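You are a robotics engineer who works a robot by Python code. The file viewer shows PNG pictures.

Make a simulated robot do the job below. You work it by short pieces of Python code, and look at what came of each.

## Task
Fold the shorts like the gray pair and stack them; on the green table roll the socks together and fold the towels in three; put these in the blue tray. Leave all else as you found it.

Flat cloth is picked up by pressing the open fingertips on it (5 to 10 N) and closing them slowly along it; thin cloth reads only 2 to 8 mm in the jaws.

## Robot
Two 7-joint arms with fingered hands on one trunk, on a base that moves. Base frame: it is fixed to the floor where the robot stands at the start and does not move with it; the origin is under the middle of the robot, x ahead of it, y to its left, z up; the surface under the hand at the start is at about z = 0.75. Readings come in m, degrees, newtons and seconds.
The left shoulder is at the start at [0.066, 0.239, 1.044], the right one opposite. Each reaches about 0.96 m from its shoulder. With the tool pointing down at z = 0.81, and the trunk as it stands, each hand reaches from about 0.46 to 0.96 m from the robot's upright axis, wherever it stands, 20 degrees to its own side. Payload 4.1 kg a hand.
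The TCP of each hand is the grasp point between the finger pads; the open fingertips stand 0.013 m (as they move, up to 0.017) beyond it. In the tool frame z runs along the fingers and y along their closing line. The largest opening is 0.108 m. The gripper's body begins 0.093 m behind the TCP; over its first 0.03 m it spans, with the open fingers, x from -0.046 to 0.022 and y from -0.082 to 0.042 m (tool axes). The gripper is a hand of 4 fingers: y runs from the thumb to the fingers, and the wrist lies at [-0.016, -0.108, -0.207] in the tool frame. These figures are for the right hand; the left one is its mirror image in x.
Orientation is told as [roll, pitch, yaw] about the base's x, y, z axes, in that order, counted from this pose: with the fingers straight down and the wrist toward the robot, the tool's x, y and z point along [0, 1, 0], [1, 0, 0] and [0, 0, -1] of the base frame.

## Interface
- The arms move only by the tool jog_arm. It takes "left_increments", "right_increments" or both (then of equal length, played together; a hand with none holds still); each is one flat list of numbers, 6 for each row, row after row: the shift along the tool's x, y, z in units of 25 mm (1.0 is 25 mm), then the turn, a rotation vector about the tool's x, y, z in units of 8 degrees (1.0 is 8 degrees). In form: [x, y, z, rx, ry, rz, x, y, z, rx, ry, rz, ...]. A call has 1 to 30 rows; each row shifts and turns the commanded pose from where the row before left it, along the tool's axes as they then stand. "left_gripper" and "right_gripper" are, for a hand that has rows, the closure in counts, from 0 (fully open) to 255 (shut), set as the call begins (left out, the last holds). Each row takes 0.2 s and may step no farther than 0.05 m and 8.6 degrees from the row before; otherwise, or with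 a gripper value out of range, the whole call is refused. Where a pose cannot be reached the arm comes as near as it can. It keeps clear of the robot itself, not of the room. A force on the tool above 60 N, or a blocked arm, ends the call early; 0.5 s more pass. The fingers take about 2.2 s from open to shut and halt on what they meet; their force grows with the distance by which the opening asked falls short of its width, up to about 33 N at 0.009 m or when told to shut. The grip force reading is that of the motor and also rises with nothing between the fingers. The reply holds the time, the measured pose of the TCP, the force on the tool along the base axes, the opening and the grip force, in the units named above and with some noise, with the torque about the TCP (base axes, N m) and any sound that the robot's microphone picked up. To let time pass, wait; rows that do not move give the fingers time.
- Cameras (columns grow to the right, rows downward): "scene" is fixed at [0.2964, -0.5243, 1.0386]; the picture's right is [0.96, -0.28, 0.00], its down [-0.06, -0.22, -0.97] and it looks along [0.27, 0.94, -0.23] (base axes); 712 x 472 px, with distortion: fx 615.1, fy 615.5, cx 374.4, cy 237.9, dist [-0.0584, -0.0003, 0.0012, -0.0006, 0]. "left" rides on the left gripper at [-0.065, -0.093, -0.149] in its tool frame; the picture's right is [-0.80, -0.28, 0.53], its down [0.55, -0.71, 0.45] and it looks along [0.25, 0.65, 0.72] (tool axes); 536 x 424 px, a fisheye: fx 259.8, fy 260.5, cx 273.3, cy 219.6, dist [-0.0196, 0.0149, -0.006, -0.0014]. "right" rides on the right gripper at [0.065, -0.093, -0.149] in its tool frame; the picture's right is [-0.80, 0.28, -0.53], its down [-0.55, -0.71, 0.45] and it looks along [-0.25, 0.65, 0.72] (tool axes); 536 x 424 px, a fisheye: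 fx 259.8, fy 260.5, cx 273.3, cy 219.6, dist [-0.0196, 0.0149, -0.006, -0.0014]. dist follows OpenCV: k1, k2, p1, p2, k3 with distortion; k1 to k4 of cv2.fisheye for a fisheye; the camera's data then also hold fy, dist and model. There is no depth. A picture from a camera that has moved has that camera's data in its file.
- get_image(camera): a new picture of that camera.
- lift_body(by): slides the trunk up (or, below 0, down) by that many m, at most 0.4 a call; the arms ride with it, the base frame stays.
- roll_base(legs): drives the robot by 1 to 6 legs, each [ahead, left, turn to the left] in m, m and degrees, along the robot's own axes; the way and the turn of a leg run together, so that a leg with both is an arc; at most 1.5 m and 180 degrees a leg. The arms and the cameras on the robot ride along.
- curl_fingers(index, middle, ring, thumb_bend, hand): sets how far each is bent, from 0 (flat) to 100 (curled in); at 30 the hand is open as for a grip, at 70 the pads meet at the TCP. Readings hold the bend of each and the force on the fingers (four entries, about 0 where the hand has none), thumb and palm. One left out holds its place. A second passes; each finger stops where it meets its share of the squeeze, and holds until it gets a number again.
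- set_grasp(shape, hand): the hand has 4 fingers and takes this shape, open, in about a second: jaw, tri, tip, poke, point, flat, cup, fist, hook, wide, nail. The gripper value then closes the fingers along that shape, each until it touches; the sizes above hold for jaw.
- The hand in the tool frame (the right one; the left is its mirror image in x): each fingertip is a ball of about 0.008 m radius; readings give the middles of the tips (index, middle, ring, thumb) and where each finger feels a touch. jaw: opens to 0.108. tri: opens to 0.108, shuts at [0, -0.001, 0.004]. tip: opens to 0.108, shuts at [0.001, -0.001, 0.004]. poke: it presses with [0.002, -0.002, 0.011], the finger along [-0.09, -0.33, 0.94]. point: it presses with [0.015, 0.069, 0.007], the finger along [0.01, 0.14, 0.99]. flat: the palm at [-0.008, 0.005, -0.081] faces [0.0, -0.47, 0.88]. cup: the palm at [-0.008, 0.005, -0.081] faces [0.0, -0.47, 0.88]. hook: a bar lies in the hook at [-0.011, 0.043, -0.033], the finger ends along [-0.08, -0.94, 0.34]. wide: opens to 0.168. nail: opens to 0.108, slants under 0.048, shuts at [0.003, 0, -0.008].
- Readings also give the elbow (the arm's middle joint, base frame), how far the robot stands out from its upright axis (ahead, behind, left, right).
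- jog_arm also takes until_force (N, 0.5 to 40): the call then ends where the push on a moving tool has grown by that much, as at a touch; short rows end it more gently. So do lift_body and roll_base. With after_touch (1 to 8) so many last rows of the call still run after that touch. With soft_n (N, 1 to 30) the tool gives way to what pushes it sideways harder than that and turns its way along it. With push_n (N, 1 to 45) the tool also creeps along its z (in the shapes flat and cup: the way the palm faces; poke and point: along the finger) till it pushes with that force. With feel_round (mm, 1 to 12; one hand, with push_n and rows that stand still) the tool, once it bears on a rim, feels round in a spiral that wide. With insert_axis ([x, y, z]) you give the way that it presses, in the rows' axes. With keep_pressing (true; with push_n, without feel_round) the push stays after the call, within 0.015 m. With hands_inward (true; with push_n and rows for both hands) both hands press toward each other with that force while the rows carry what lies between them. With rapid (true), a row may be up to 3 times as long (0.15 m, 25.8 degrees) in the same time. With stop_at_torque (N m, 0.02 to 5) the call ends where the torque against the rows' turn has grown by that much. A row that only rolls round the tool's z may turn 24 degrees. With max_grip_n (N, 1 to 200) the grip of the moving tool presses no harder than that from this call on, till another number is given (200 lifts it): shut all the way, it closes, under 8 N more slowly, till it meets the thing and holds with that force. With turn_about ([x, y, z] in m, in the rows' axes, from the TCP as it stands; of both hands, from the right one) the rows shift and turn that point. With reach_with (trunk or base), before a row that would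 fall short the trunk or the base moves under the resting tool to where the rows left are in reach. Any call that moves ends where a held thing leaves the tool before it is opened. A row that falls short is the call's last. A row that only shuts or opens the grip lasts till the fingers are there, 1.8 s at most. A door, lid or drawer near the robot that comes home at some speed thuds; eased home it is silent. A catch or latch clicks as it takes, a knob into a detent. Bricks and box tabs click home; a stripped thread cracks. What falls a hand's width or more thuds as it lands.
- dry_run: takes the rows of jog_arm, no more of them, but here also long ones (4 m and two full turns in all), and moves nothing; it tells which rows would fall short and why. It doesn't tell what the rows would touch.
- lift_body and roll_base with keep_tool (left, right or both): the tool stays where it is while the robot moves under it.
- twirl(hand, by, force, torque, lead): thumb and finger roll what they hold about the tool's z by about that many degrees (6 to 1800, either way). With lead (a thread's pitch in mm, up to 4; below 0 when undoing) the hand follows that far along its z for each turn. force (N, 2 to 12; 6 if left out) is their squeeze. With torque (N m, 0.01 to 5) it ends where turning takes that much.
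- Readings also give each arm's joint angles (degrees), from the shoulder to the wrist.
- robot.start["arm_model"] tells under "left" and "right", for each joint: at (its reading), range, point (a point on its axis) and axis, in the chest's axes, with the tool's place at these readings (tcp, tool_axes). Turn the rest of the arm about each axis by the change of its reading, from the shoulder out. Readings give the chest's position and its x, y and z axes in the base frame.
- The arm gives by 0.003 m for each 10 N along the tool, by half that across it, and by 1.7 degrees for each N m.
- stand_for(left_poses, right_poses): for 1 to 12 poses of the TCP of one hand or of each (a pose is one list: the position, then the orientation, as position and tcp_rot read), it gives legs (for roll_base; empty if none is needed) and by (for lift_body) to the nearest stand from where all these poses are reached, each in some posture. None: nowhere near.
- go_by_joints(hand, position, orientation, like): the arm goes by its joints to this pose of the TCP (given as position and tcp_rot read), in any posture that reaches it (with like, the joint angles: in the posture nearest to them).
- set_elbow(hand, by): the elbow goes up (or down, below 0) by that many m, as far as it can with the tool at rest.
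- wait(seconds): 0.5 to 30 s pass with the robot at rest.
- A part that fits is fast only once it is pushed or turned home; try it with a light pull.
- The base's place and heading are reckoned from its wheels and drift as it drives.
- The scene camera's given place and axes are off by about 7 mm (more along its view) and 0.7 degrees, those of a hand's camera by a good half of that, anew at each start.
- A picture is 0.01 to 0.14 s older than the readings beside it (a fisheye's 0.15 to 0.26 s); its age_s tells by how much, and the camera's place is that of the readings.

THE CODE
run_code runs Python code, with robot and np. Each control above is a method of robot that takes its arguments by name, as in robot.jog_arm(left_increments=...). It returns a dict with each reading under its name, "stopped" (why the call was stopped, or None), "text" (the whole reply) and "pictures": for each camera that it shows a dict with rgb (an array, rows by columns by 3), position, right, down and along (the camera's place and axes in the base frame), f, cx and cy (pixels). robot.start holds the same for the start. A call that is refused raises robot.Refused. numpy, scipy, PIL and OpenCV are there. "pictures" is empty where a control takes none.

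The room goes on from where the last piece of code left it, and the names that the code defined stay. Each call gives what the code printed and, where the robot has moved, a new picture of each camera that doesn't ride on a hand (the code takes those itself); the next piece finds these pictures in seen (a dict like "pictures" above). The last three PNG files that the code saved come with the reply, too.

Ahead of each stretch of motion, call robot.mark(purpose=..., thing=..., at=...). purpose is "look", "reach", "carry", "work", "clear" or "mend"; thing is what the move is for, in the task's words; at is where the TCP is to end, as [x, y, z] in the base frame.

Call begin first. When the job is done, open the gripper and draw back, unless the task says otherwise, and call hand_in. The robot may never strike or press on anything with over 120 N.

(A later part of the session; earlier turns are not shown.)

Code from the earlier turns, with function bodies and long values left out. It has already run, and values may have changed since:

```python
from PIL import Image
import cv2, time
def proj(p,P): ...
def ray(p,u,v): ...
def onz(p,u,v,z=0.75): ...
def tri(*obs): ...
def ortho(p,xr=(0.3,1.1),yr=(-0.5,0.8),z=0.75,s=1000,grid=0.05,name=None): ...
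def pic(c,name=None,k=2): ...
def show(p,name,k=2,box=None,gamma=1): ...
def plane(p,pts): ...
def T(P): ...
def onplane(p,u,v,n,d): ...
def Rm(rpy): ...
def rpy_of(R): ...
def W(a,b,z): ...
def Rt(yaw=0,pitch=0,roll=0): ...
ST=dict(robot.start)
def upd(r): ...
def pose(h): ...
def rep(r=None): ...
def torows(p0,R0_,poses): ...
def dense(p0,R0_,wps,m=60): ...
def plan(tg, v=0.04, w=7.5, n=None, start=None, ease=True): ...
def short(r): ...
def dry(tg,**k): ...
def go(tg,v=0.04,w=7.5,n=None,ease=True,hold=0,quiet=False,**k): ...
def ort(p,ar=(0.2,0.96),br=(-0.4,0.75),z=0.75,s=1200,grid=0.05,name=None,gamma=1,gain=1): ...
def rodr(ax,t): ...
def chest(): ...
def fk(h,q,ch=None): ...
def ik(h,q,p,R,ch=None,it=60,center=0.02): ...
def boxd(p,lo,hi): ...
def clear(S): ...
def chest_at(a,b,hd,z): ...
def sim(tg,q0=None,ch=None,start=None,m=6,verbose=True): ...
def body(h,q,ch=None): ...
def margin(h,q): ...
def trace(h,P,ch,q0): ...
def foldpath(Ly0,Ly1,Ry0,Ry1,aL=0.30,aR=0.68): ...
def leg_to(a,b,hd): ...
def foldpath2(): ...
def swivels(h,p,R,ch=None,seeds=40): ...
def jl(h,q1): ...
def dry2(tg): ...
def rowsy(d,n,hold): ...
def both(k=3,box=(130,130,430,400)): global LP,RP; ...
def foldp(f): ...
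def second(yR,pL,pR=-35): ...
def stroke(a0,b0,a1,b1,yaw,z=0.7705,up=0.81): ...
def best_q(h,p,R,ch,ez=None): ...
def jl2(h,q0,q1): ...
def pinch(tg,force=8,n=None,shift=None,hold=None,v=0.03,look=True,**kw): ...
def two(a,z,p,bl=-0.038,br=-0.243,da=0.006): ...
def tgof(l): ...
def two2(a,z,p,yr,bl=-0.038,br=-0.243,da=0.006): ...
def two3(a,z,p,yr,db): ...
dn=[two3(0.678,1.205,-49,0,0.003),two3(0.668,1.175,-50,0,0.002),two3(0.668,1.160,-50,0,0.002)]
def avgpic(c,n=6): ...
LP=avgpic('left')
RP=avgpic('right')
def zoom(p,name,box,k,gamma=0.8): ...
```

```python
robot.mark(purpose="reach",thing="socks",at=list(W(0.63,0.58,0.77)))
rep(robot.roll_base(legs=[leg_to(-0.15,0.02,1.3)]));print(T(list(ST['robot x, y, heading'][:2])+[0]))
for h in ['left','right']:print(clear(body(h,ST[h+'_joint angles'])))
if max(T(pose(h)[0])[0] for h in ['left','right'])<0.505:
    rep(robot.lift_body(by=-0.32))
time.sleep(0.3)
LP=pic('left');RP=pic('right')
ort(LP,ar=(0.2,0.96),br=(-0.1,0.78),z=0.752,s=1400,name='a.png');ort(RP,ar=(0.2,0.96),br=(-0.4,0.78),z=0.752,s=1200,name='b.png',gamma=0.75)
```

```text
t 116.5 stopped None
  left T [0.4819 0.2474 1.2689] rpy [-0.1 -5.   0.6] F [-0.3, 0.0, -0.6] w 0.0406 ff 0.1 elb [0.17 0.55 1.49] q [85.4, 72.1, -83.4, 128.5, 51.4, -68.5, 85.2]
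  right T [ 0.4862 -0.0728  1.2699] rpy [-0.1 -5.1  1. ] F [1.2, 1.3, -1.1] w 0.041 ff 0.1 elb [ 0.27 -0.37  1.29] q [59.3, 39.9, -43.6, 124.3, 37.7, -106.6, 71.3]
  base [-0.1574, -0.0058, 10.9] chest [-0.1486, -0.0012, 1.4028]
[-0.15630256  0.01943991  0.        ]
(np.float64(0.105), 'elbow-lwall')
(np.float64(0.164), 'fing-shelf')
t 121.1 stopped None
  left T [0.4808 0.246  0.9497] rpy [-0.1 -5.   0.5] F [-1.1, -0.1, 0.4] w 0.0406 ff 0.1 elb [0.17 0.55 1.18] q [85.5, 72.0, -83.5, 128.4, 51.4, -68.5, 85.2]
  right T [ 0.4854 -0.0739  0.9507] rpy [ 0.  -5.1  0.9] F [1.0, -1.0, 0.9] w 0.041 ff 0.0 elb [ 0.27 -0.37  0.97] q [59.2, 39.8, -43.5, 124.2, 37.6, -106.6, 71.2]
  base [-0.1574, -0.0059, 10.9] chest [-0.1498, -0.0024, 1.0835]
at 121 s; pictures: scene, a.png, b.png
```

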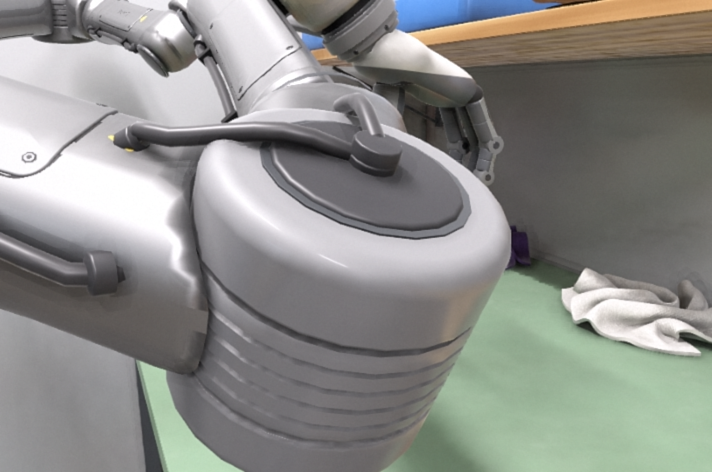

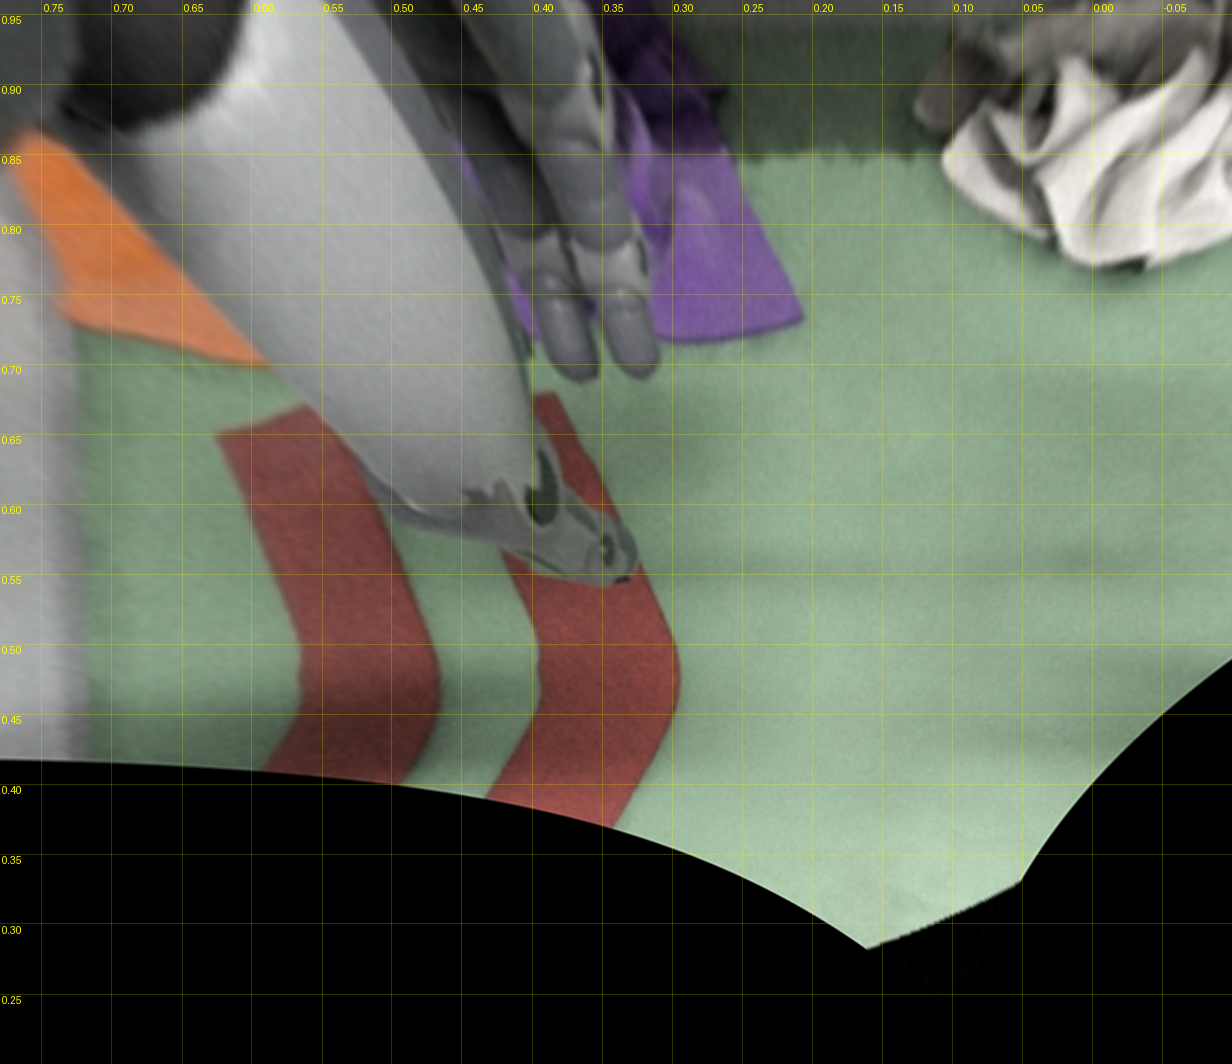

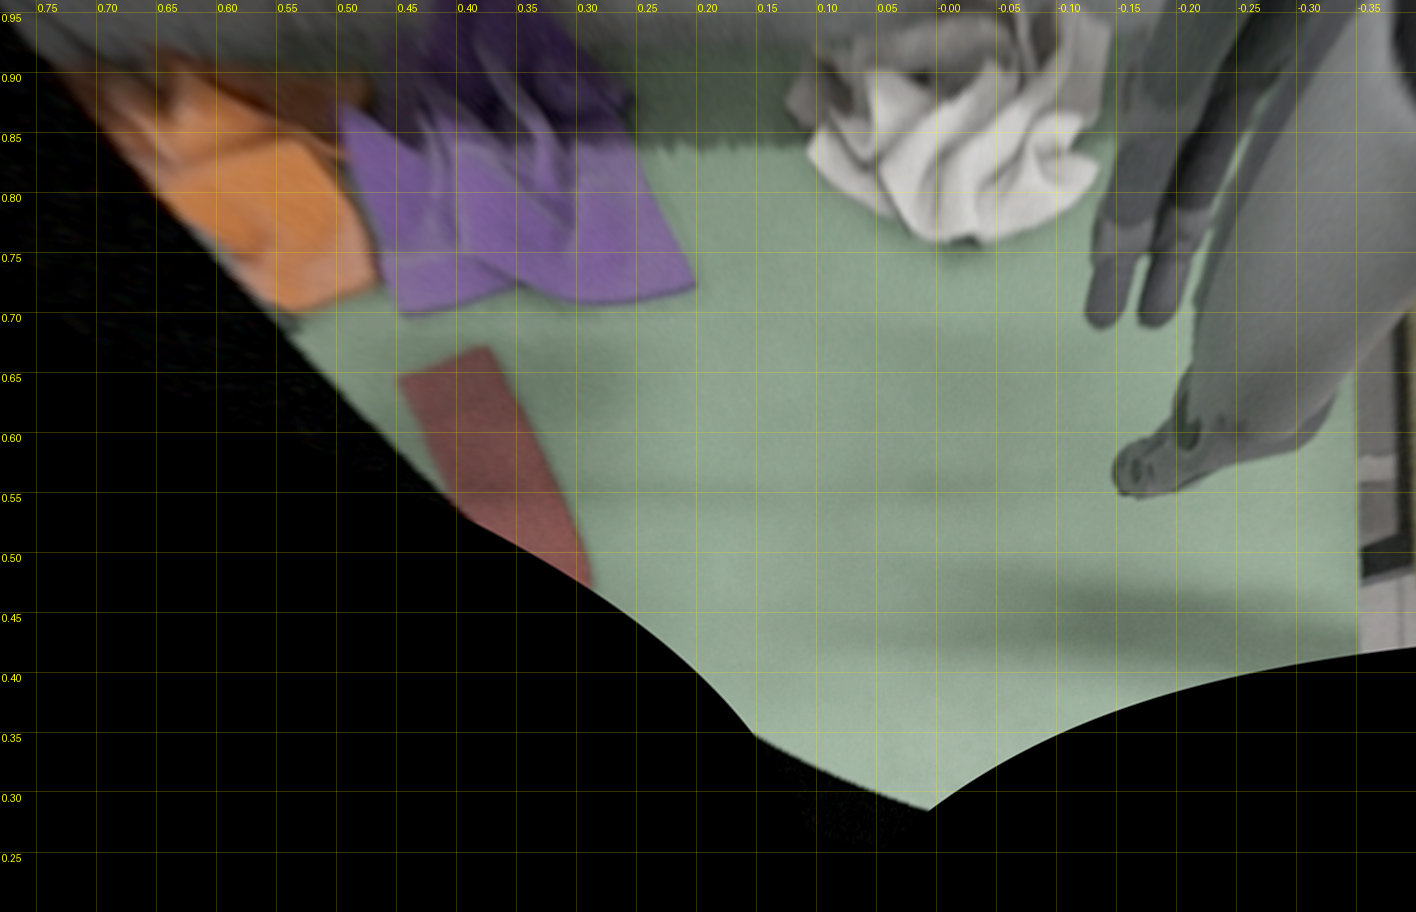

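```python
cB=W(0.622,0.565,0.772)
appL=[(W(0.50,0.45,0.83),Rt(14,-3)),(cB+[0,0,0.025],Rt(21,-1)),(cB,Rt(21,-1))]
appR=[(W(0.46,0.0,1.02),Rt(30,-5)),(W(0.43,0.07,1.07),Rt(58,-5)),(W(0.42,0.09,1.08),Rt(66,-5))]
peel=[(W(0.60,0.556,0.80),Rt(21,-8)),(W(0.47,0.52,0.94),Rt(12,-15)),(W(0.36,0.555,1.08),Rt(0,-15)),(W(0.33,0.56,1.17),Rt(0,-15)),(W(0.33,0.39,1.17),Rt(0,-15)),(W(0.36,0.385,1.08),Rt(0,-15)),(W(0.47,0.35,0.94),Rt(12,-15)),(W(0.622,0.40,0.775),Rt(21,-1))]
q=sim({'left':appL,'right':appR},verbose=2)[0]
sim({'left':peel},q0=q,verbose=2);dry2({'left':appL+peel});dry2({'right':appR});
```

```text
0 {'left': ([85, 72, -83, 128, 51, -69, 85], [0.17, 0.55, 1.17]), 'right': ([60, 42, -45, 124, 39, -105, 73], [0.27, -0.38, 0.98])}
1 {'left': ([66, 82, -85, 113, 42, -52, 82], [0.1, 0.6, 1.12]), 'right': ([73, 45, -47, 123, 59, -88, 57], [0.29, -0.38, 1.06])}
2 {'left': ([68, 66, -84, 72, 63, -43, 57], [0.18, 0.55, 1.08]), 'right': ([82, 43, -48, 116, 78, -76, 34], [0.31, -0.35, 1.12])}
3 {'left': ([64, 65, -81, 70, 60, -42, 57], [0.18, 0.55, 1.06]), 'right': ([86, 42, -49, 114, 84, -72, 27], [0.31, -0.34, 1.14])}
err {'left': np.float64(0.0), 'right': np.float64(0.0001)} clear {'left': (np.float64(0.052), 'elbow-lwall', 1.0), 'right': (np.float64(0.075), 'palm-shelf', 0.3)} mutual (np.float64(0.151), 'cam/cam', 0.0)
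0 {'left': ([64, 65, -80, 70, 60, -42, 57], [0.18, 0.55, 1.06])}
1 {'left': ([59, 71, -75, 84, 43, -44, 71], [0.14, 0.58, 1.06])}
2 {'left': ([55, 98, -68, 120, 39, -44, 77], [-0.0, 0.63, 1.16])}
3 {'left': ([63, 123, -60, 126, 87, -35, 35], [-0.14, 0.6, 1.25])}
4 {'left': ([72, 125, -52, 121, 103, -50, 25], [-0.16, 0.6, 1.25])}
5 {'left': ([72, 112, -37, 140, 87, -66, 59], [-0.08, 0.61, 1.24])}
6 {'left': ([41, 108, -23, 143, 67, -58, 68], [-0.06, 0.62, 1.22])}
7 {'left': ([52, 76, -53, 132, 34, -79, 82], [0.1, 0.6, 1.07])}
8 {'left': ([57, 54, -62, 85, 41, -65, 70], [0.2, 0.51, 1.0])}
err {'left': np.float64(0.0002)} clear {'left': (np.float64(0.025), 'elbow-lwall', 6.2)} mutual (np.float64(0.12), 'cam/fing', 7.2)
every row is in reach
every row is in reach
at 121 s; pictures: scene
```

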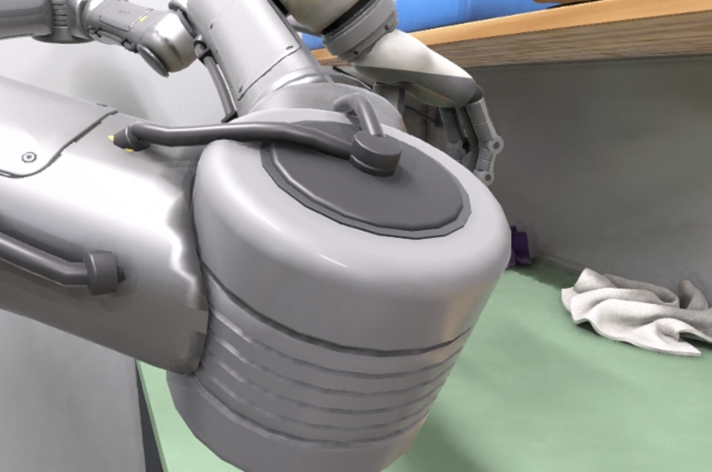

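```python
def with_elbow(h,dz,q=None,ch=None):
    q=np.array(ST[h+'_joint angles'] if q is None else q,float);x,X,pts,axs=fk(h,q,ch);z1=pts[3][2]+dz
    for i in range(200):
        x_,X_,pts,axs=fk(h,q,ch);J=np.vstack([np.cross(axs,x_-pts).T,axs.T]);n=np.linalg.svd(J)[2][-1]
        g=np.cross(axs[:3],pts[3]-pts[:3])[:,2]@n[:3];e=z1-pts[3][2]
        if abs(e)<0.004 or abs(g)<1e-3:break
        q2=q+np.sign(e*g)*n*1.5
        if margin(h,q2)<1:break
        q=ik(h,q2,x,X,ch,center=0)[0]
    return q
for dz in [-0.15,-0.25]:
    q0={'left':with_elbow('left',dz)};print(np.round(q0['left']))
    sim({'left':appL+peel},q0=dict(q0,right=q['right']),verbose=2)
```

```text
[ 58.  59. -45. 127.  47. -91.  69.]
0 {'left': ([58, 59, -46, 127, 47, -90, 70], [0.19, 0.54, 1.03])}
1 {'left': ([40, 73, -47, 112, 42, -66, 66], [0.08, 0.6, 1.02])}
2 {'left': ([53, 60, -52, 70, 52, -56, 46], [0.17, 0.55, 1.01])}
3 {'left': ([52, 59, -53, 69, 50, -54, 47], [0.17, 0.54, 1.0])}
4 {'left': ([46, 65, -50, 83, 40, -53, 58], [0.13, 0.57, 1.0])}
5 {'left': ([33, 92, -39, 120, 43, -52, 68], [-0.0, 0.64, 1.11])}
6 {'left': ([31, 131, -37, 125, 94, -21, 35], [-0.14, 0.56, 1.32])}
7 {'left': ([51, 131, -38, 120, 111, -41, 21], [-0.17, 0.57, 1.3])}
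8 {'left': ([44, 116, -11, 138, 89, -61, 59], [-0.1, 0.6, 1.26])}
9 {'left': ([28, 103, -8, 142, 68, -63, 66], [-0.05, 0.63, 1.19])}
10 {'left': ([49, 74, -49, 132, 34, -80, 80], [0.1, 0.6, 1.06])}
11 {'left': ([55, 53, -60, 84, 40, -66, 68], [0.2, 0.51, 0.99])}
err {'left': np.float64(0.0003)} clear {'left': (np.float64(0.019), 'elbow-lwall', 5.0)} mutual (np.float64(0.045), 'cam/fing', 0.0)
[  48.   42.  -27.  125.   37. -106.   54.]
0 {'left': ([48, 44, -29, 125, 38, -104, 56], [0.2, 0.48, 0.94])}
1 {'left': ([29, 57, -23, 111, 36, -81, 50], [0.08, 0.56, 0.92])}
2 {'left': ([46, 51, -30, 68, 41, -65, 36], [0.17, 0.52, 0.95])}
3 {'left': ([45, 50, -32, 67, 40, -62, 37], [0.17, 0.52, 0.94])}
4 {'left': ([38, 55, -30, 81, 34, -62, 46], [0.13, 0.55, 0.94])}
5 {'left': ([21, 76, -14, 119, 43, -67, 53], [0.01, 0.63, 1.01])}
6 {'left': ([-7, 88, 34, 123, 78, -68, 31], [-0.09, 0.64, 1.09])}
7 {'left': ([-6, 93, 46, 118, 88, -78, 28], [-0.09, 0.64, 1.13])}
8 {'left': ([-5, 109, 42, 135, 86, -68, 59], [-0.07, 0.62, 1.23])}
9 {'left': ([-16, 111, 32, 140, 67, -55, 69], [-0.07, 0.61, 1.23])}
10 {'left': ([-55, 141, 37, 124, 31, -46, 118], [0.09, 0.52, 1.29])}
11 {'left': ([-65, 146, 32, 91, 42, -21, 123], [0.13, 0.51, 1.26])}
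err {'left': np.float64(0.2128)} clear {'left': (np.float64(0.01), 'elbow-lwall', 6.0)} mutual (np.float64(0.045), 'cam/fing', 0.0)
at 121 s; pictures: none, as the robot has not moved
```

```python
q1=sim({'left':appL+[(W(0.60,0.556,0.80),Rt(21,-8)),(W(0.52,0.53,0.89),Rt(15,-10))],'right':appR})[0]
for a0,zc in [(-0.28,1.083),(-0.28,1.2)]:
    ch=chest_at(a0,0.0,1.3,zc)
    q2={h:ik(h,q1[h],*fk(h,q1[h])[:2],ch)[0] for h in q1}
    rest=[(W(0.47,0.52,0.94),Rt(12,-10)),(W(0.36,0.53,1.08),Rt(0,-5)),(W(0.34,0.53,1.17),Rt(0,-5)),(W(0.34,0.39,1.17),Rt(0,-5)),(W(0.36,0.385,1.08),Rt(0,-5)),(W(0.47,0.35,0.94),Rt(12,-10)),(W(0.622,0.40,0.775),Rt(21,-22))]
    sim({'left':rest},q0=q2,ch=ch,verbose=2)
```

```text
Traceback (most recent call last):
  File "code66", line 2, in <module>
    q1=sim({'left':appL+[(W(0.60,0.556,0.80),Rt(21,-8)),(W(0.52,0.53,0.89),Rt(15,-10))],'right':appR})[0]
       ~~~^^^^^^^^^^^^^^^^^^^^^^^^^^^^^^^^^^^^^^^^^^^^^^^^^^^^^^^^^^^^^^^^^^^^^^^^^^^^^^^^^^^^^^^^^^^^
  File "code10", line 56, in sim
    q[h],e=ik(h,q[h],D[h][0][i],D[h][1][i],ch);err[h]=max(err[h],e)
                     ~~~~~~~^^^
IndexError: index 19 is out of bounds for axis 0 with size 19
at 121 s; pictures: none, as the robot has not moved
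```

```python
q1=sim({'left':appL,'right':appR})[0]
q1=sim({'left':[(W(0.60,0.556,0.80),Rt(21,-8)),(W(0.52,0.53,0.89),Rt(15,-10))]},q0=q1)[0]
for a0,zc in [(-0.28,1.083),(-0.28,1.2)]:
    ch=chest_at(a0,0.0,1.3,zc)
    q2={h:ik(h,q1[h],*fk(h,q1[h])[:2],ch)[0] for h in q1}
    rest=[(W(0.47,0.52,0.94),Rt(12,-10)),(W(0.36,0.53,1.08),Rt(0,-5)),(W(0.34,0.53,1.17),Rt(0,-5)),(W(0.34,0.39,1.17),Rt(0,-5)),(W(0.36,0.385,1.08),Rt(0,-5)),(W(0.47,0.35,0.94),Rt(12,-10)),(W(0.622,0.40,0.775),Rt(21,-22))]
    sim({'left':rest},q0=q2,ch=ch,verbose=2)
```

```text
err {'left': np.float64(0.0), 'right': np.float64(0.0001)} clear {'left': (np.float64(0.052), 'elbow-lwall', 1.0), 'right': (np.float64(0.075), 'palm-shelf', 0.3)} mutual (np.float64(0.151), 'cam/cam', 0.0)
err {'left': np.float64(0.0)} clear {'left': (np.float64(0.036), 'elbow-lwall', 2.0)} mutual (np.float64(0.278), 'cam/fing', 2.0)
0 {'left': ([67, 69, -72, 76, 57, -44, 52], [0.04, 0.54, 1.09])}
1 {'left': ([67, 79, -69, 90, 59, -48, 53], [-0.01, 0.57, 1.13])}
2 {'left': ([76, 95, -62, 100, 88, -60, 27], [-0.1, 0.59, 1.2])}
3 {'left': ([85, 95, -58, 96, 93, -73, 24], [-0.09, 0.58, 1.22])}
4 {'left': ([90, 88, -59, 111, 86, -77, 46], [-0.05, 0.57, 1.23])}
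5 {'left': ([82, 88, -64, 115, 77, -67, 51], [-0.05, 0.58, 1.2])}
6 {'left': ([72, 69, -72, 103, 47, -64, 73], [0.05, 0.53, 1.12])}
7 {'left': ([62, 42, -74, 53, 20, -40, 83], [0.12, 0.42, 0.98])}
err {'left': np.float64(0.0)} clear {'left': (np.float64(0.064), 'elbow-lwall', 2.0)} mutual (np.float64(0.116), 'cam/fing', 6.0)
0 {'left': ([59, 63, -74, 70, 47, -35, 60], [0.04, 0.53, 1.15])}
1 {'left': ([57, 74, -71, 87, 46, -39, 61], [-0.0, 0.57, 1.19])}
2 {'left': ([65, 95, -68, 106, 78, -45, 35], [-0.11, 0.6, 1.29])}
3 {'left': ([72, 99, -62, 106, 87, -56, 30], [-0.12, 0.6, 1.32])}
4 {'left': ([76, 91, -61, 120, 74, -65, 53], [-0.07, 0.59, 1.31])}
5 {'left': ([67, 87, -65, 120, 61, -58, 59], [-0.05, 0.59, 1.27])}
6 {'left': ([59, 63, -70, 99, 33, -59, 78], [0.05, 0.53, 1.16])}
7 {'left': ([58, 24, -72, 18, 10, -20, 88], [0.13, 0.31, 1.03])}
err {'left': np.float64(0.0002)} clear {'left': (np.float64(0.055), 'elbow-lwall', 2.0)} mutual (np.float64(0.116), 'cam/fing', 6.0)
at 121 s; pictures: none, as the robot has not moved
```

```python
robot.mark(purpose="reach",thing="socks",at=list(cB))
go({'left':appL,'right':appR},v=0.035)
LP=pic('left');ort(LP,ar=(0.45,0.75),br=(0.3,0.75),z=0.752,s=2500,grid=0.02,name='a.png')
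def tips(h):
    p,R=pose(h);return np.array([T(p+R@np.array(t)) for t in ST[h+'_fingertips']])
print(np.round(tips('left'),3))
```

```text
t 125.0 stopped None
  left T [0.6226 0.5667 0.772 ] rpy [ 0.2 -0.9 21.1] F [-0.3, 0.4, 0.7] w 0.0406 ff 0.0 elb [0.18 0.55 1.08] q [69.9, 66.0, -91.0, 72.2, 61.9, -38.6, 61.9]
  right T [0.4204 0.0905 1.0794] rpy [ 0.  -5.2 66.2] F [-0.2, -1.9, -0.1] w 0.041 ff 0.1 elb [ 0.32 -0.3   1.07] q [77.3, 33.3, -35.4, 114.1, 78.0, -86.4, 24.9]
  base [-0.1573, -0.0059, 10.9] chest [-0.1493, -0.0013, 1.0825]
[[0.652 0.569 0.768]
 [0.645 0.586 0.769]
 [0.639 0.603 0.773]
 [0.595 0.558 0.768]]
at 125 s; pictures: scene, a.png
```

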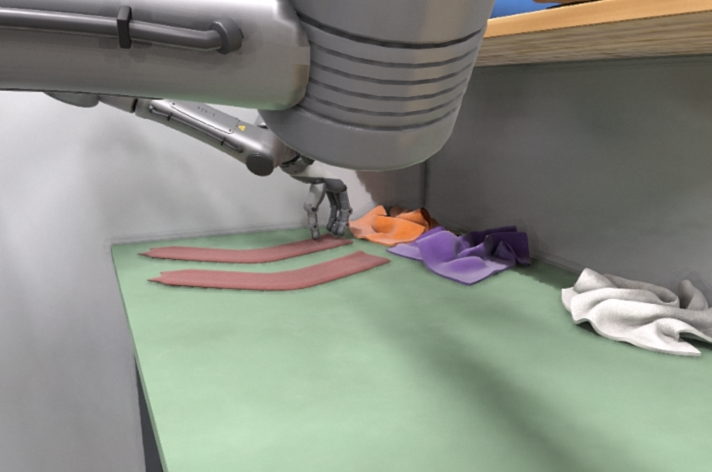

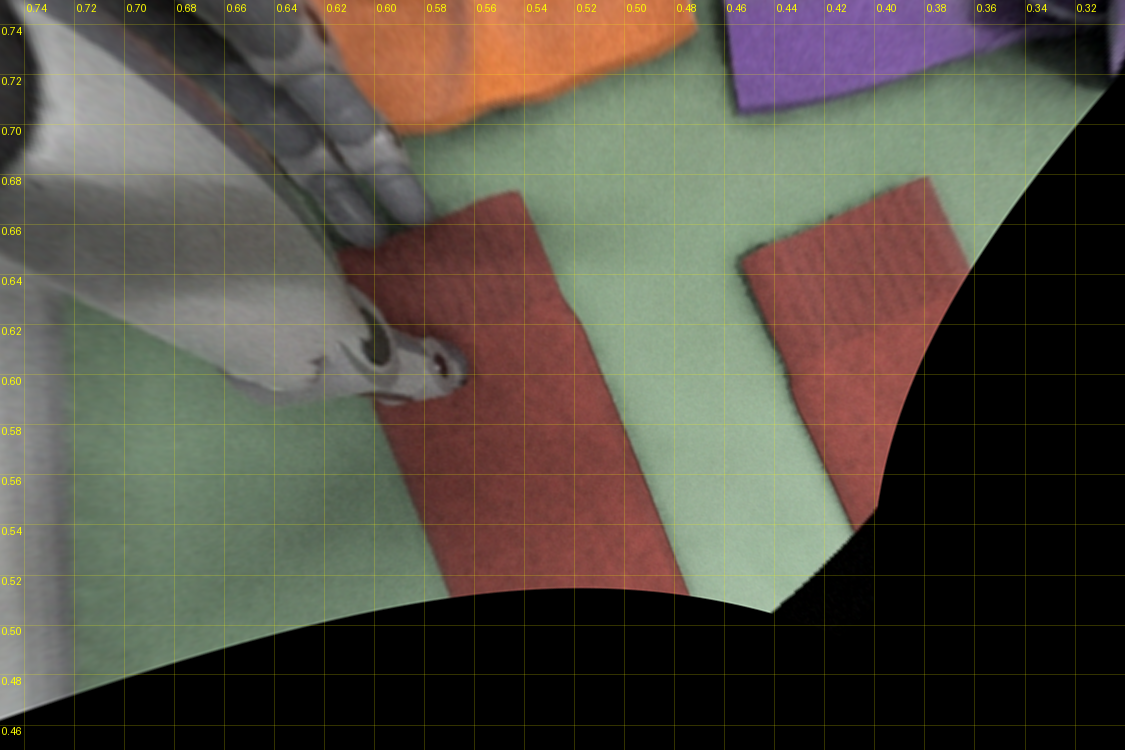

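```python
def press_close(hs,force=7,shift=None,extra=4):
    r=robot.jog_arm(**{h+'_increments':[0.]*6*5 for h in hs},push_n=force);upd(r)
    print('pressed',{h:(np.round(T(pose(h)[0]),4),ST[h+'_wrist_force']) for h in hs},r['stopped'])
    w=max(ST[h+'_gripper_width'] for h in hs);k=max(1,int(np.ceil(w/0.049/0.2)))
    rows={h+'_increments':rowsy((shift or {}).get(h,0),k,extra) for h in hs}
    r=robot.jog_arm(**rows,**{h+'_gripper':255 for h in hs},push_n=force);upd(r)
    for i in range(2):
        op=[h for h in hs if ST[h+'_finger_force']<15]
        if not op:break
        upd(robot.jog_arm(**{h+'_increments':[0.]*6*2 for h in op}))
    rep()
robot.mark(purpose="work",thing="socks",at=list(cB))
press_close(['left'],7,shift={'left':-0.012})
robot.mark(purpose="carry",thing="socks",at=list(W(0.61,0.395,0.775)))
go({'left':[(W(0.59,0.553,0.80),Rt(21,-8)),(W(0.51,0.53,0.89),Rt(15,-10))]},v=0.025)
LP=pic('left','a.png');RP=pic('right','b.png')
```

```text
pressed {'left': (array([0.6232, 0.5673, 0.7642]), [-1.6, 0.4, 6.3])} None
t 128.7 stopped None
  left T [0.6122 0.5626 0.7646] rpy [ 0.2 -1.  21. ] F [-1.6, -0.3, 7.0] w 0.0 ff 32.8 elb [0.17 0.56 1.08] q [68.3, 67.1, -90.4, 74.9, 58.8, -38.7, 64.8]
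  right T [0.4202 0.0901 1.0795] rpy [ 0.  -5.2 66.2] F [-0.6, -0.1, -1.0] w 0.041 ff 0.1 elb [ 0.32 -0.3   1.07] q [77.3, 33.2, -35.5, 113.9, 77.9, -86.3, 24.9]
  base [-0.1573, -0.0059, 10.9] chest [-0.15, -0.0021, 1.0825]
t 130.9 stopped None
  left T [0.509  0.5302 0.8865] rpy [ -0.2 -10.1  15. ] F [0.4, 0.6, 1.0] w 0.0 ff 32.6 elb [0.05 0.62 1.16] q [68.4, 90.9, -85.4, 110.9, 41.6, -43.3, 78.5]
  right T [0.4206 0.0903 1.0794] rpy [ 0.  -5.2 66.2] F [0.8, 0.2, -1.5] w 0.041 ff 0.0 elb [ 0.32 -0.3   1.07] q [77.3, 33.3, -35.4, 113.9, 78.1, -86.4, 24.8]
  base [-0.1574, -0.0059, 10.9] chest [-0.1501, -0.0013, 1.0816]
at 131 s; pictures: scene, a.png, b.png
```

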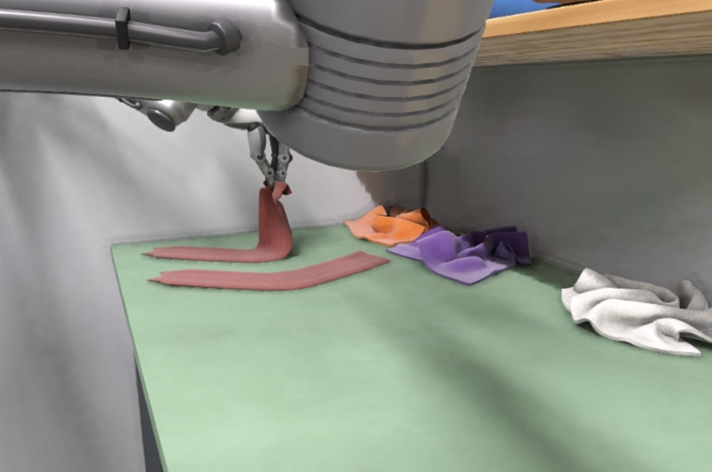

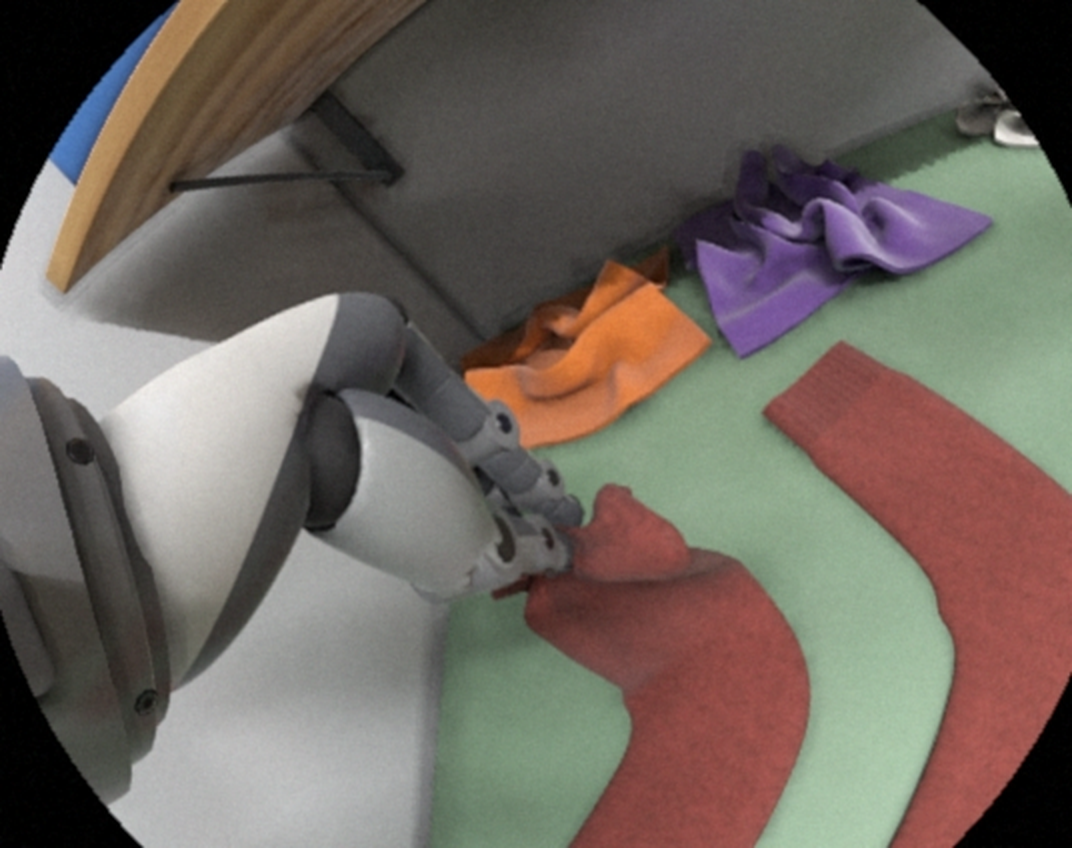

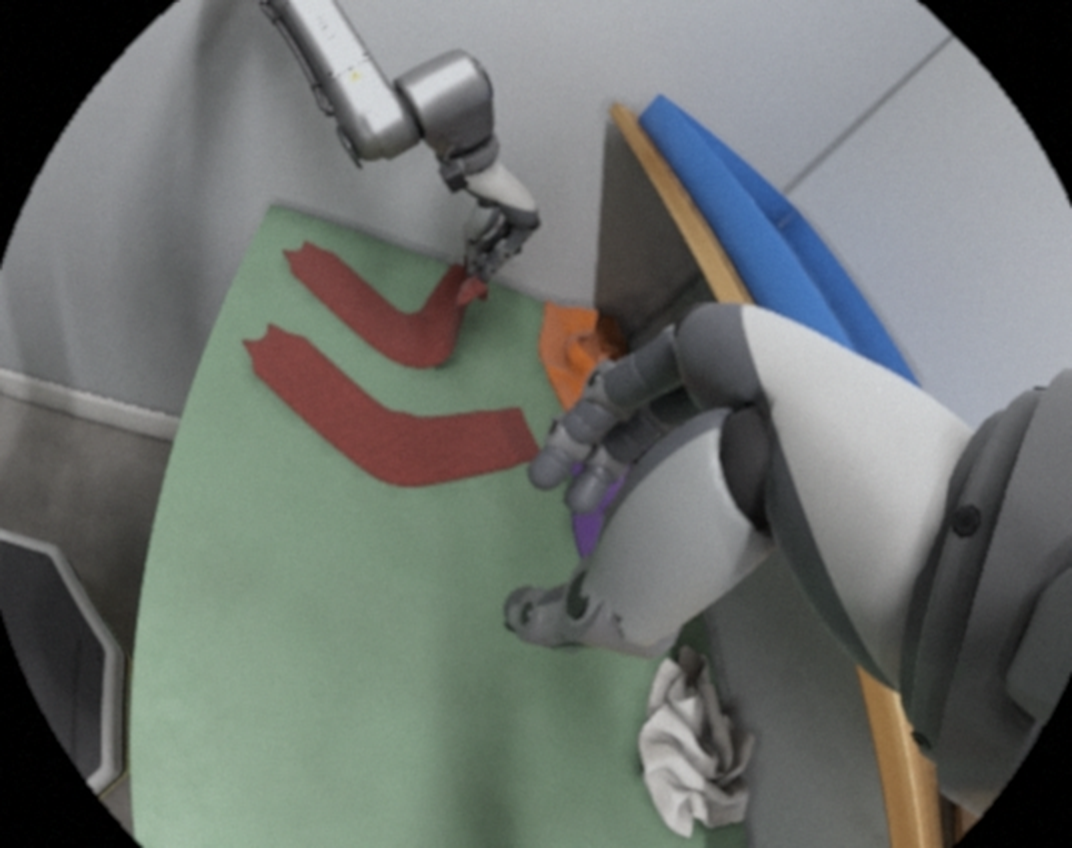

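```python
r=robot.roll_base(legs=[leg_to(-0.275,0.0,1.3)],keep_tool='both');rep(r);print(r['text'][-40:])
tg={'left':[(W(0.45,0.52,0.96),Rt(10,-10)),(W(0.36,0.54,1.08),Rt(0,-5)),(W(0.33,0.55,1.15),Rt(0,-5)),(W(0.33,0.50,1.175),Rt(0,-5)),(W(0.32,0.42,1.175),Rt(0,-5))]}
_,err,wst,mu=sim(tg)
if wst['left'][0]>0.03: go(tg,v=0.025)
time.sleep(1.0)
SP=pic('scene');RP=pic('right','b.png');LP=pic('left','a.png')
```

```text
t 134.8 stopped None
  left T [0.5088 0.5324 0.8862] rpy [  0.  -10.1  15.1] F [-0.2, -0.7, -0.2] w 0.0 ff 32.8 elb [0.03 0.56 1.13] q [73.9, 75.4, -86.5, 84.8, 54.8, -39.5, 63.3]
  right T [0.4204 0.0923 1.0796] rpy [ 0.  -5.2 65.8] F [0.6, -0.8, 0.2] w 0.041 ff 0.0 elb [ 0.21 -0.27  1.09] q [83.2, 26.6, -38.0, 86.5, 77.8, -81.4, 6.5]
  base [-0.2688, -0.0399, 10.5] chest [-0.2634, -0.0379, 1.0832]
0.9832, -0.0018], [0.0045, 0.0026, 1.0]]
err {'left': np.float64(0.0)} clear {'left': (np.float64(0.059), 'elbow-lwall', 2.0)} mutual (np.float64(0.275), 'fing/fing', 5.0)
t 140.1 stopped None
  left T [0.3201 0.4194 1.1746] rpy [ 0.  -4.7  0.1] F [-0.1, 1.1, -0.3] w 0.0 ff 32.5 elb [-0.09  0.58  1.25] q [103.0, 95.9, -72.9, 114.4, 90.8, -73.2, 43.8]
  right T [0.4205 0.0923 1.0795] rpy [ 0.  -5.2 65.8] F [-1.2, -1.5, -0.4] w 0.041 ff 0.0 elb [ 0.21 -0.27  1.09] q [83.2, 26.6, -38.0, 86.3, 77.9, -81.4, 6.3]
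  base [-0.2688, -0.0399, 10.5] chest [-0.264, -0.0381, 1.0826]
at 142 s; pictures: scene, b.png, a.png
```

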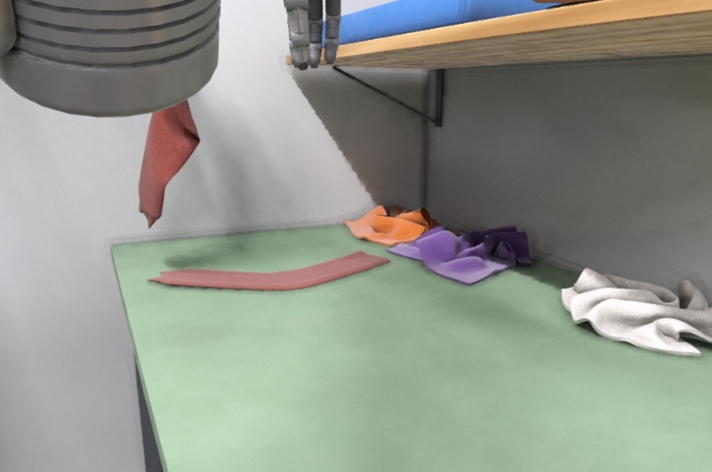

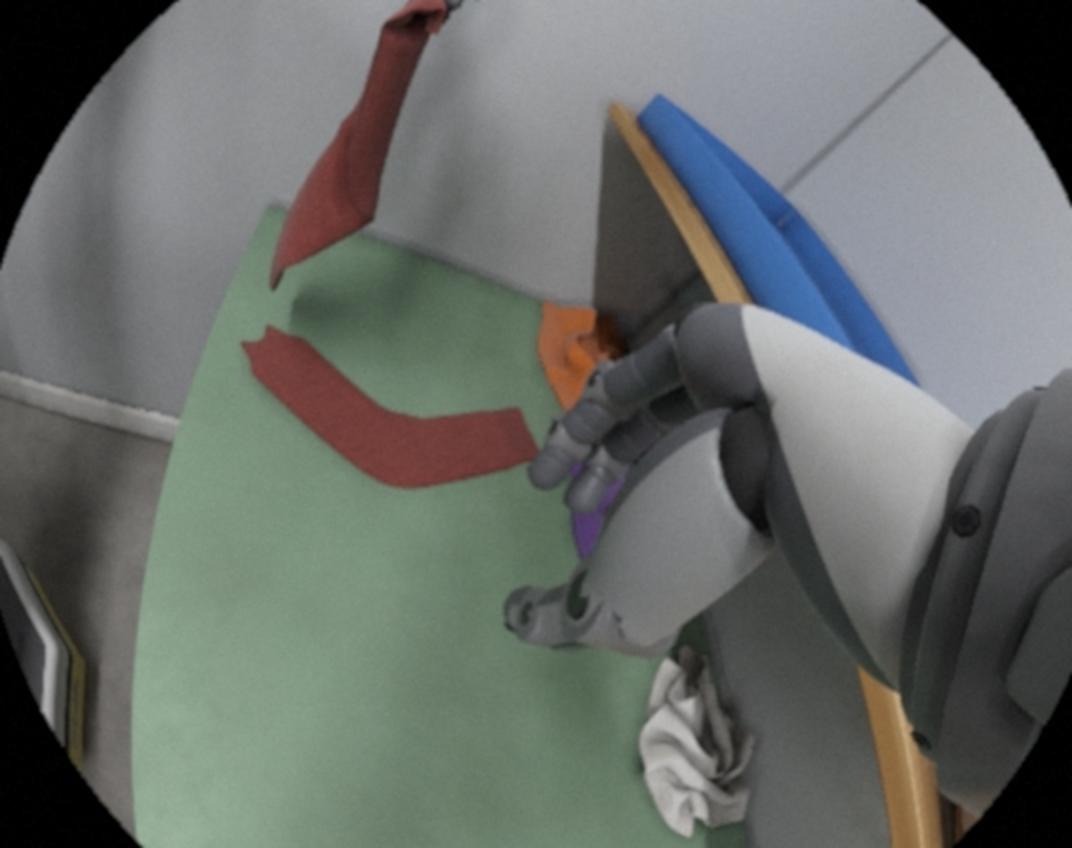

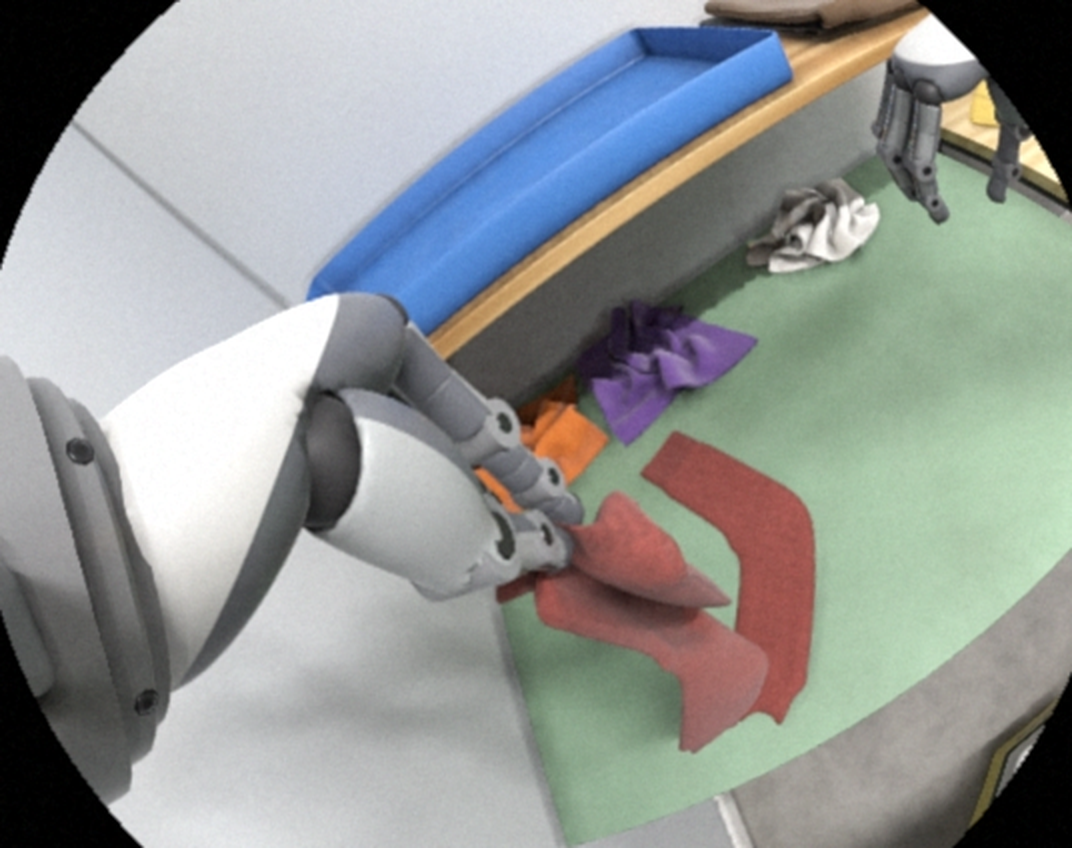

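```python
X,e=tri((SP,150,228),(RP,274/2,290/2),(LP,692/2,752/2));print('toe',T(X),e)
X,e=tri((SP,199,141),(RP,374/2,217/2),(LP,730/2,602/2));print('heel',T(X),e)
print('A toe',T(onz(RP,243/2,343/2)),T(onz(RP,269/2,324/2)),T(onz(LP,780/2,724/2)))
zoom(SP,'a.png',(110,90,260,300),5);zoom(LP,'b.png',(240,220,420,390),6);zoom(RP,'c.png',(110,0,260,190),6)
```

```text
toe [0.28779302 0.49866442 0.80802176] [array([-3.9,  8.2]), array([ 2.2, -9. ]), array([ 4.5, -6.7])]
heel [0.35649224 0.39967332 0.97240225] [array([-8. , -1.5]), array([-2.4,  4.7]), array([-5.9, -7. ])]
A toe [0.27286025 0.43096907 0.75      ] [0.29578013 0.47075571 0.75      ] [0.27190835 0.43115044 0.75      ]
at 142 s; pictures: a.png, b.png, c.png
```

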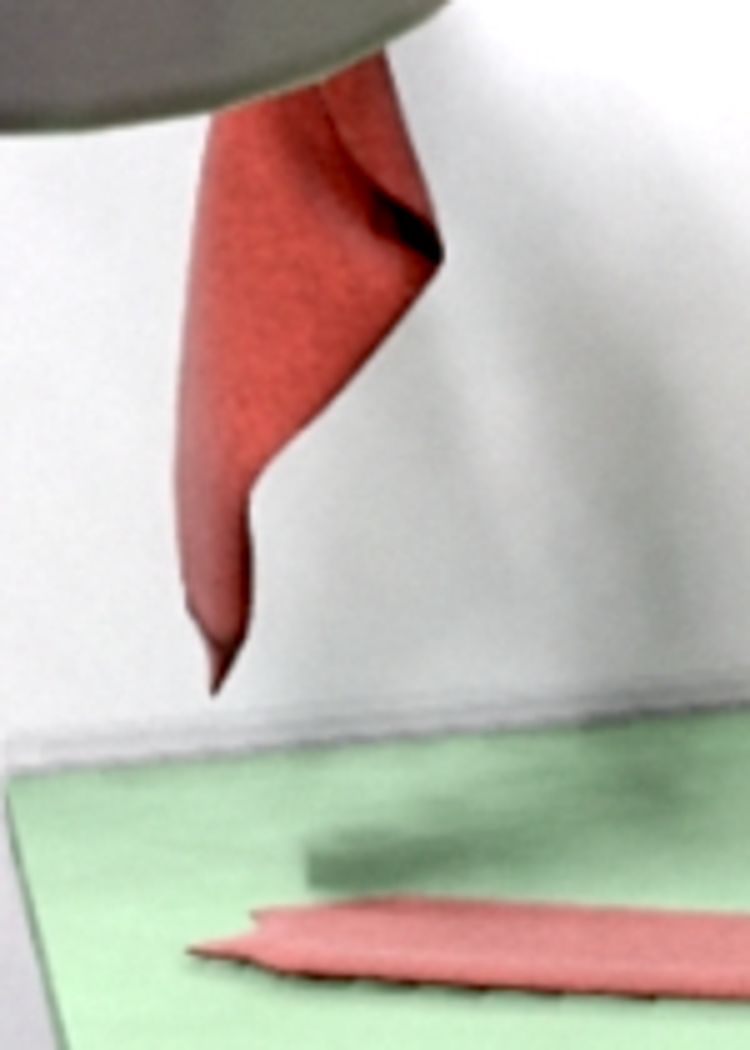

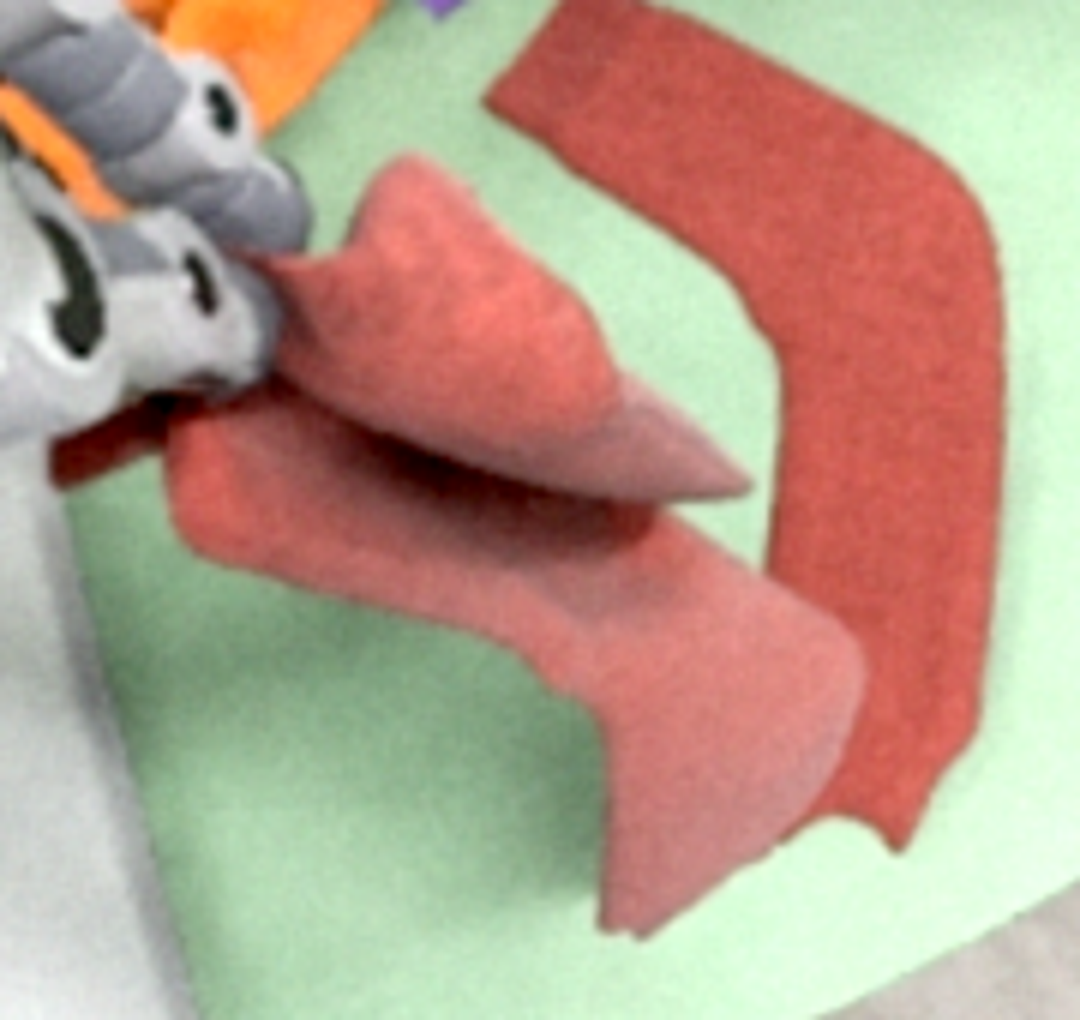

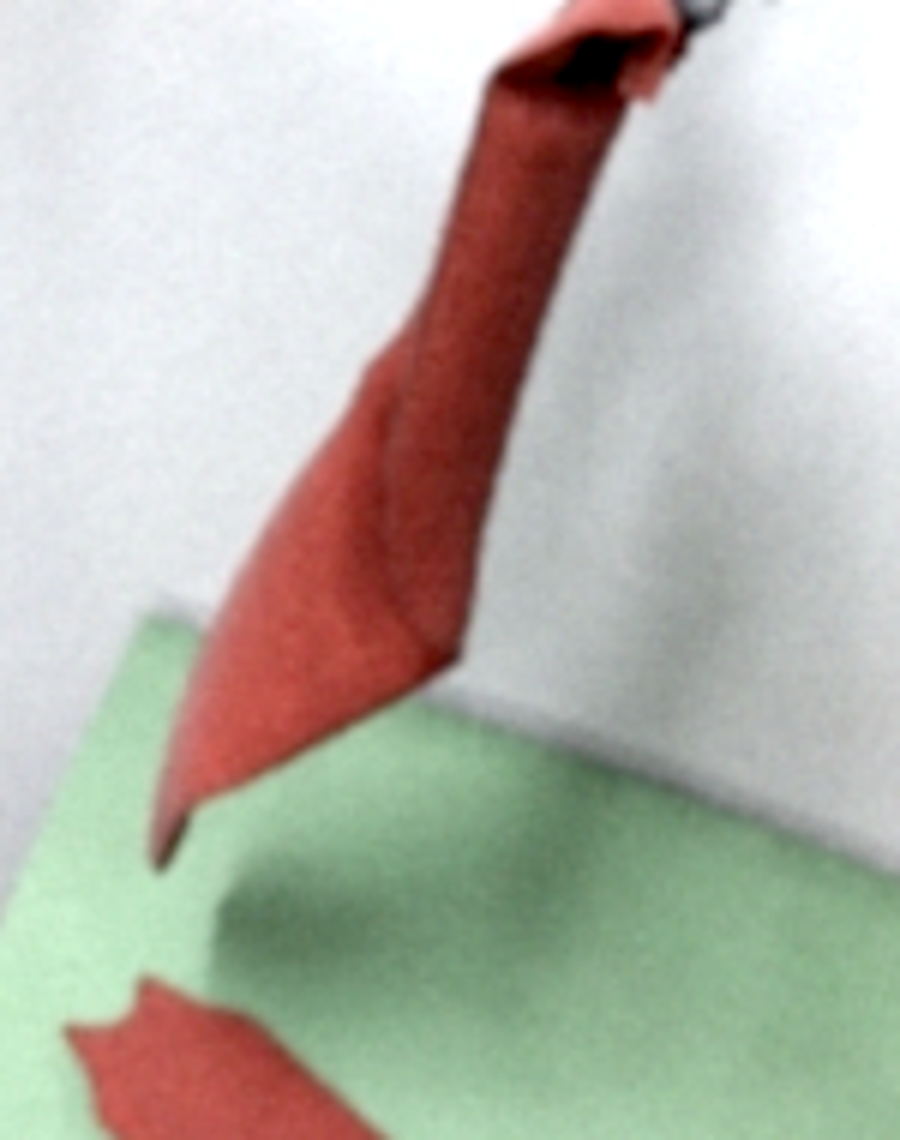

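```python
tg={'left':[(W(0.322,0.382,1.15),Rt(-3,-5)),(W(0.328,0.378,1.122),Rt(-5,-5)),(W(0.365,0.365,1.085),Rt(-5,-5)),(W(0.405,0.352,1.035),Rt(0,-7))]}
go(tg,v=0.012,w=4)
time.sleep(0.5)
SP=pic('scene');RP=pic('right');LP=pic('left','a.png');zoom(RP,'b.png',(90,30,300,270),5)
```

```text
t 146.9 stopped None
  left T [0.4056 0.3519 1.0353] rpy [ 0.1 -7.5 -0.2] F [-0.4, -0.1, -0.6] w 0.0 ff 32.7 elb [-0.01  0.57  1.21] q [89.3, 84.0, -79.8, 116.8, 66.5, -59.0, 61.5]
  right T [0.4204 0.0923 1.0796] rpy [ 0.  -5.2 65.8] F [-1.4, -1.5, -1.2] w 0.041 ff 0.1 elb [ 0.21 -0.27  1.09] q [83.2, 26.6, -38.0, 86.4, 77.8, -81.4, 6.4]
  base [-0.2688, -0.0399, 10.5] chest [-0.2637, -0.0382, 1.0833]
at 147 s; pictures: scene, a.png, b.png
```

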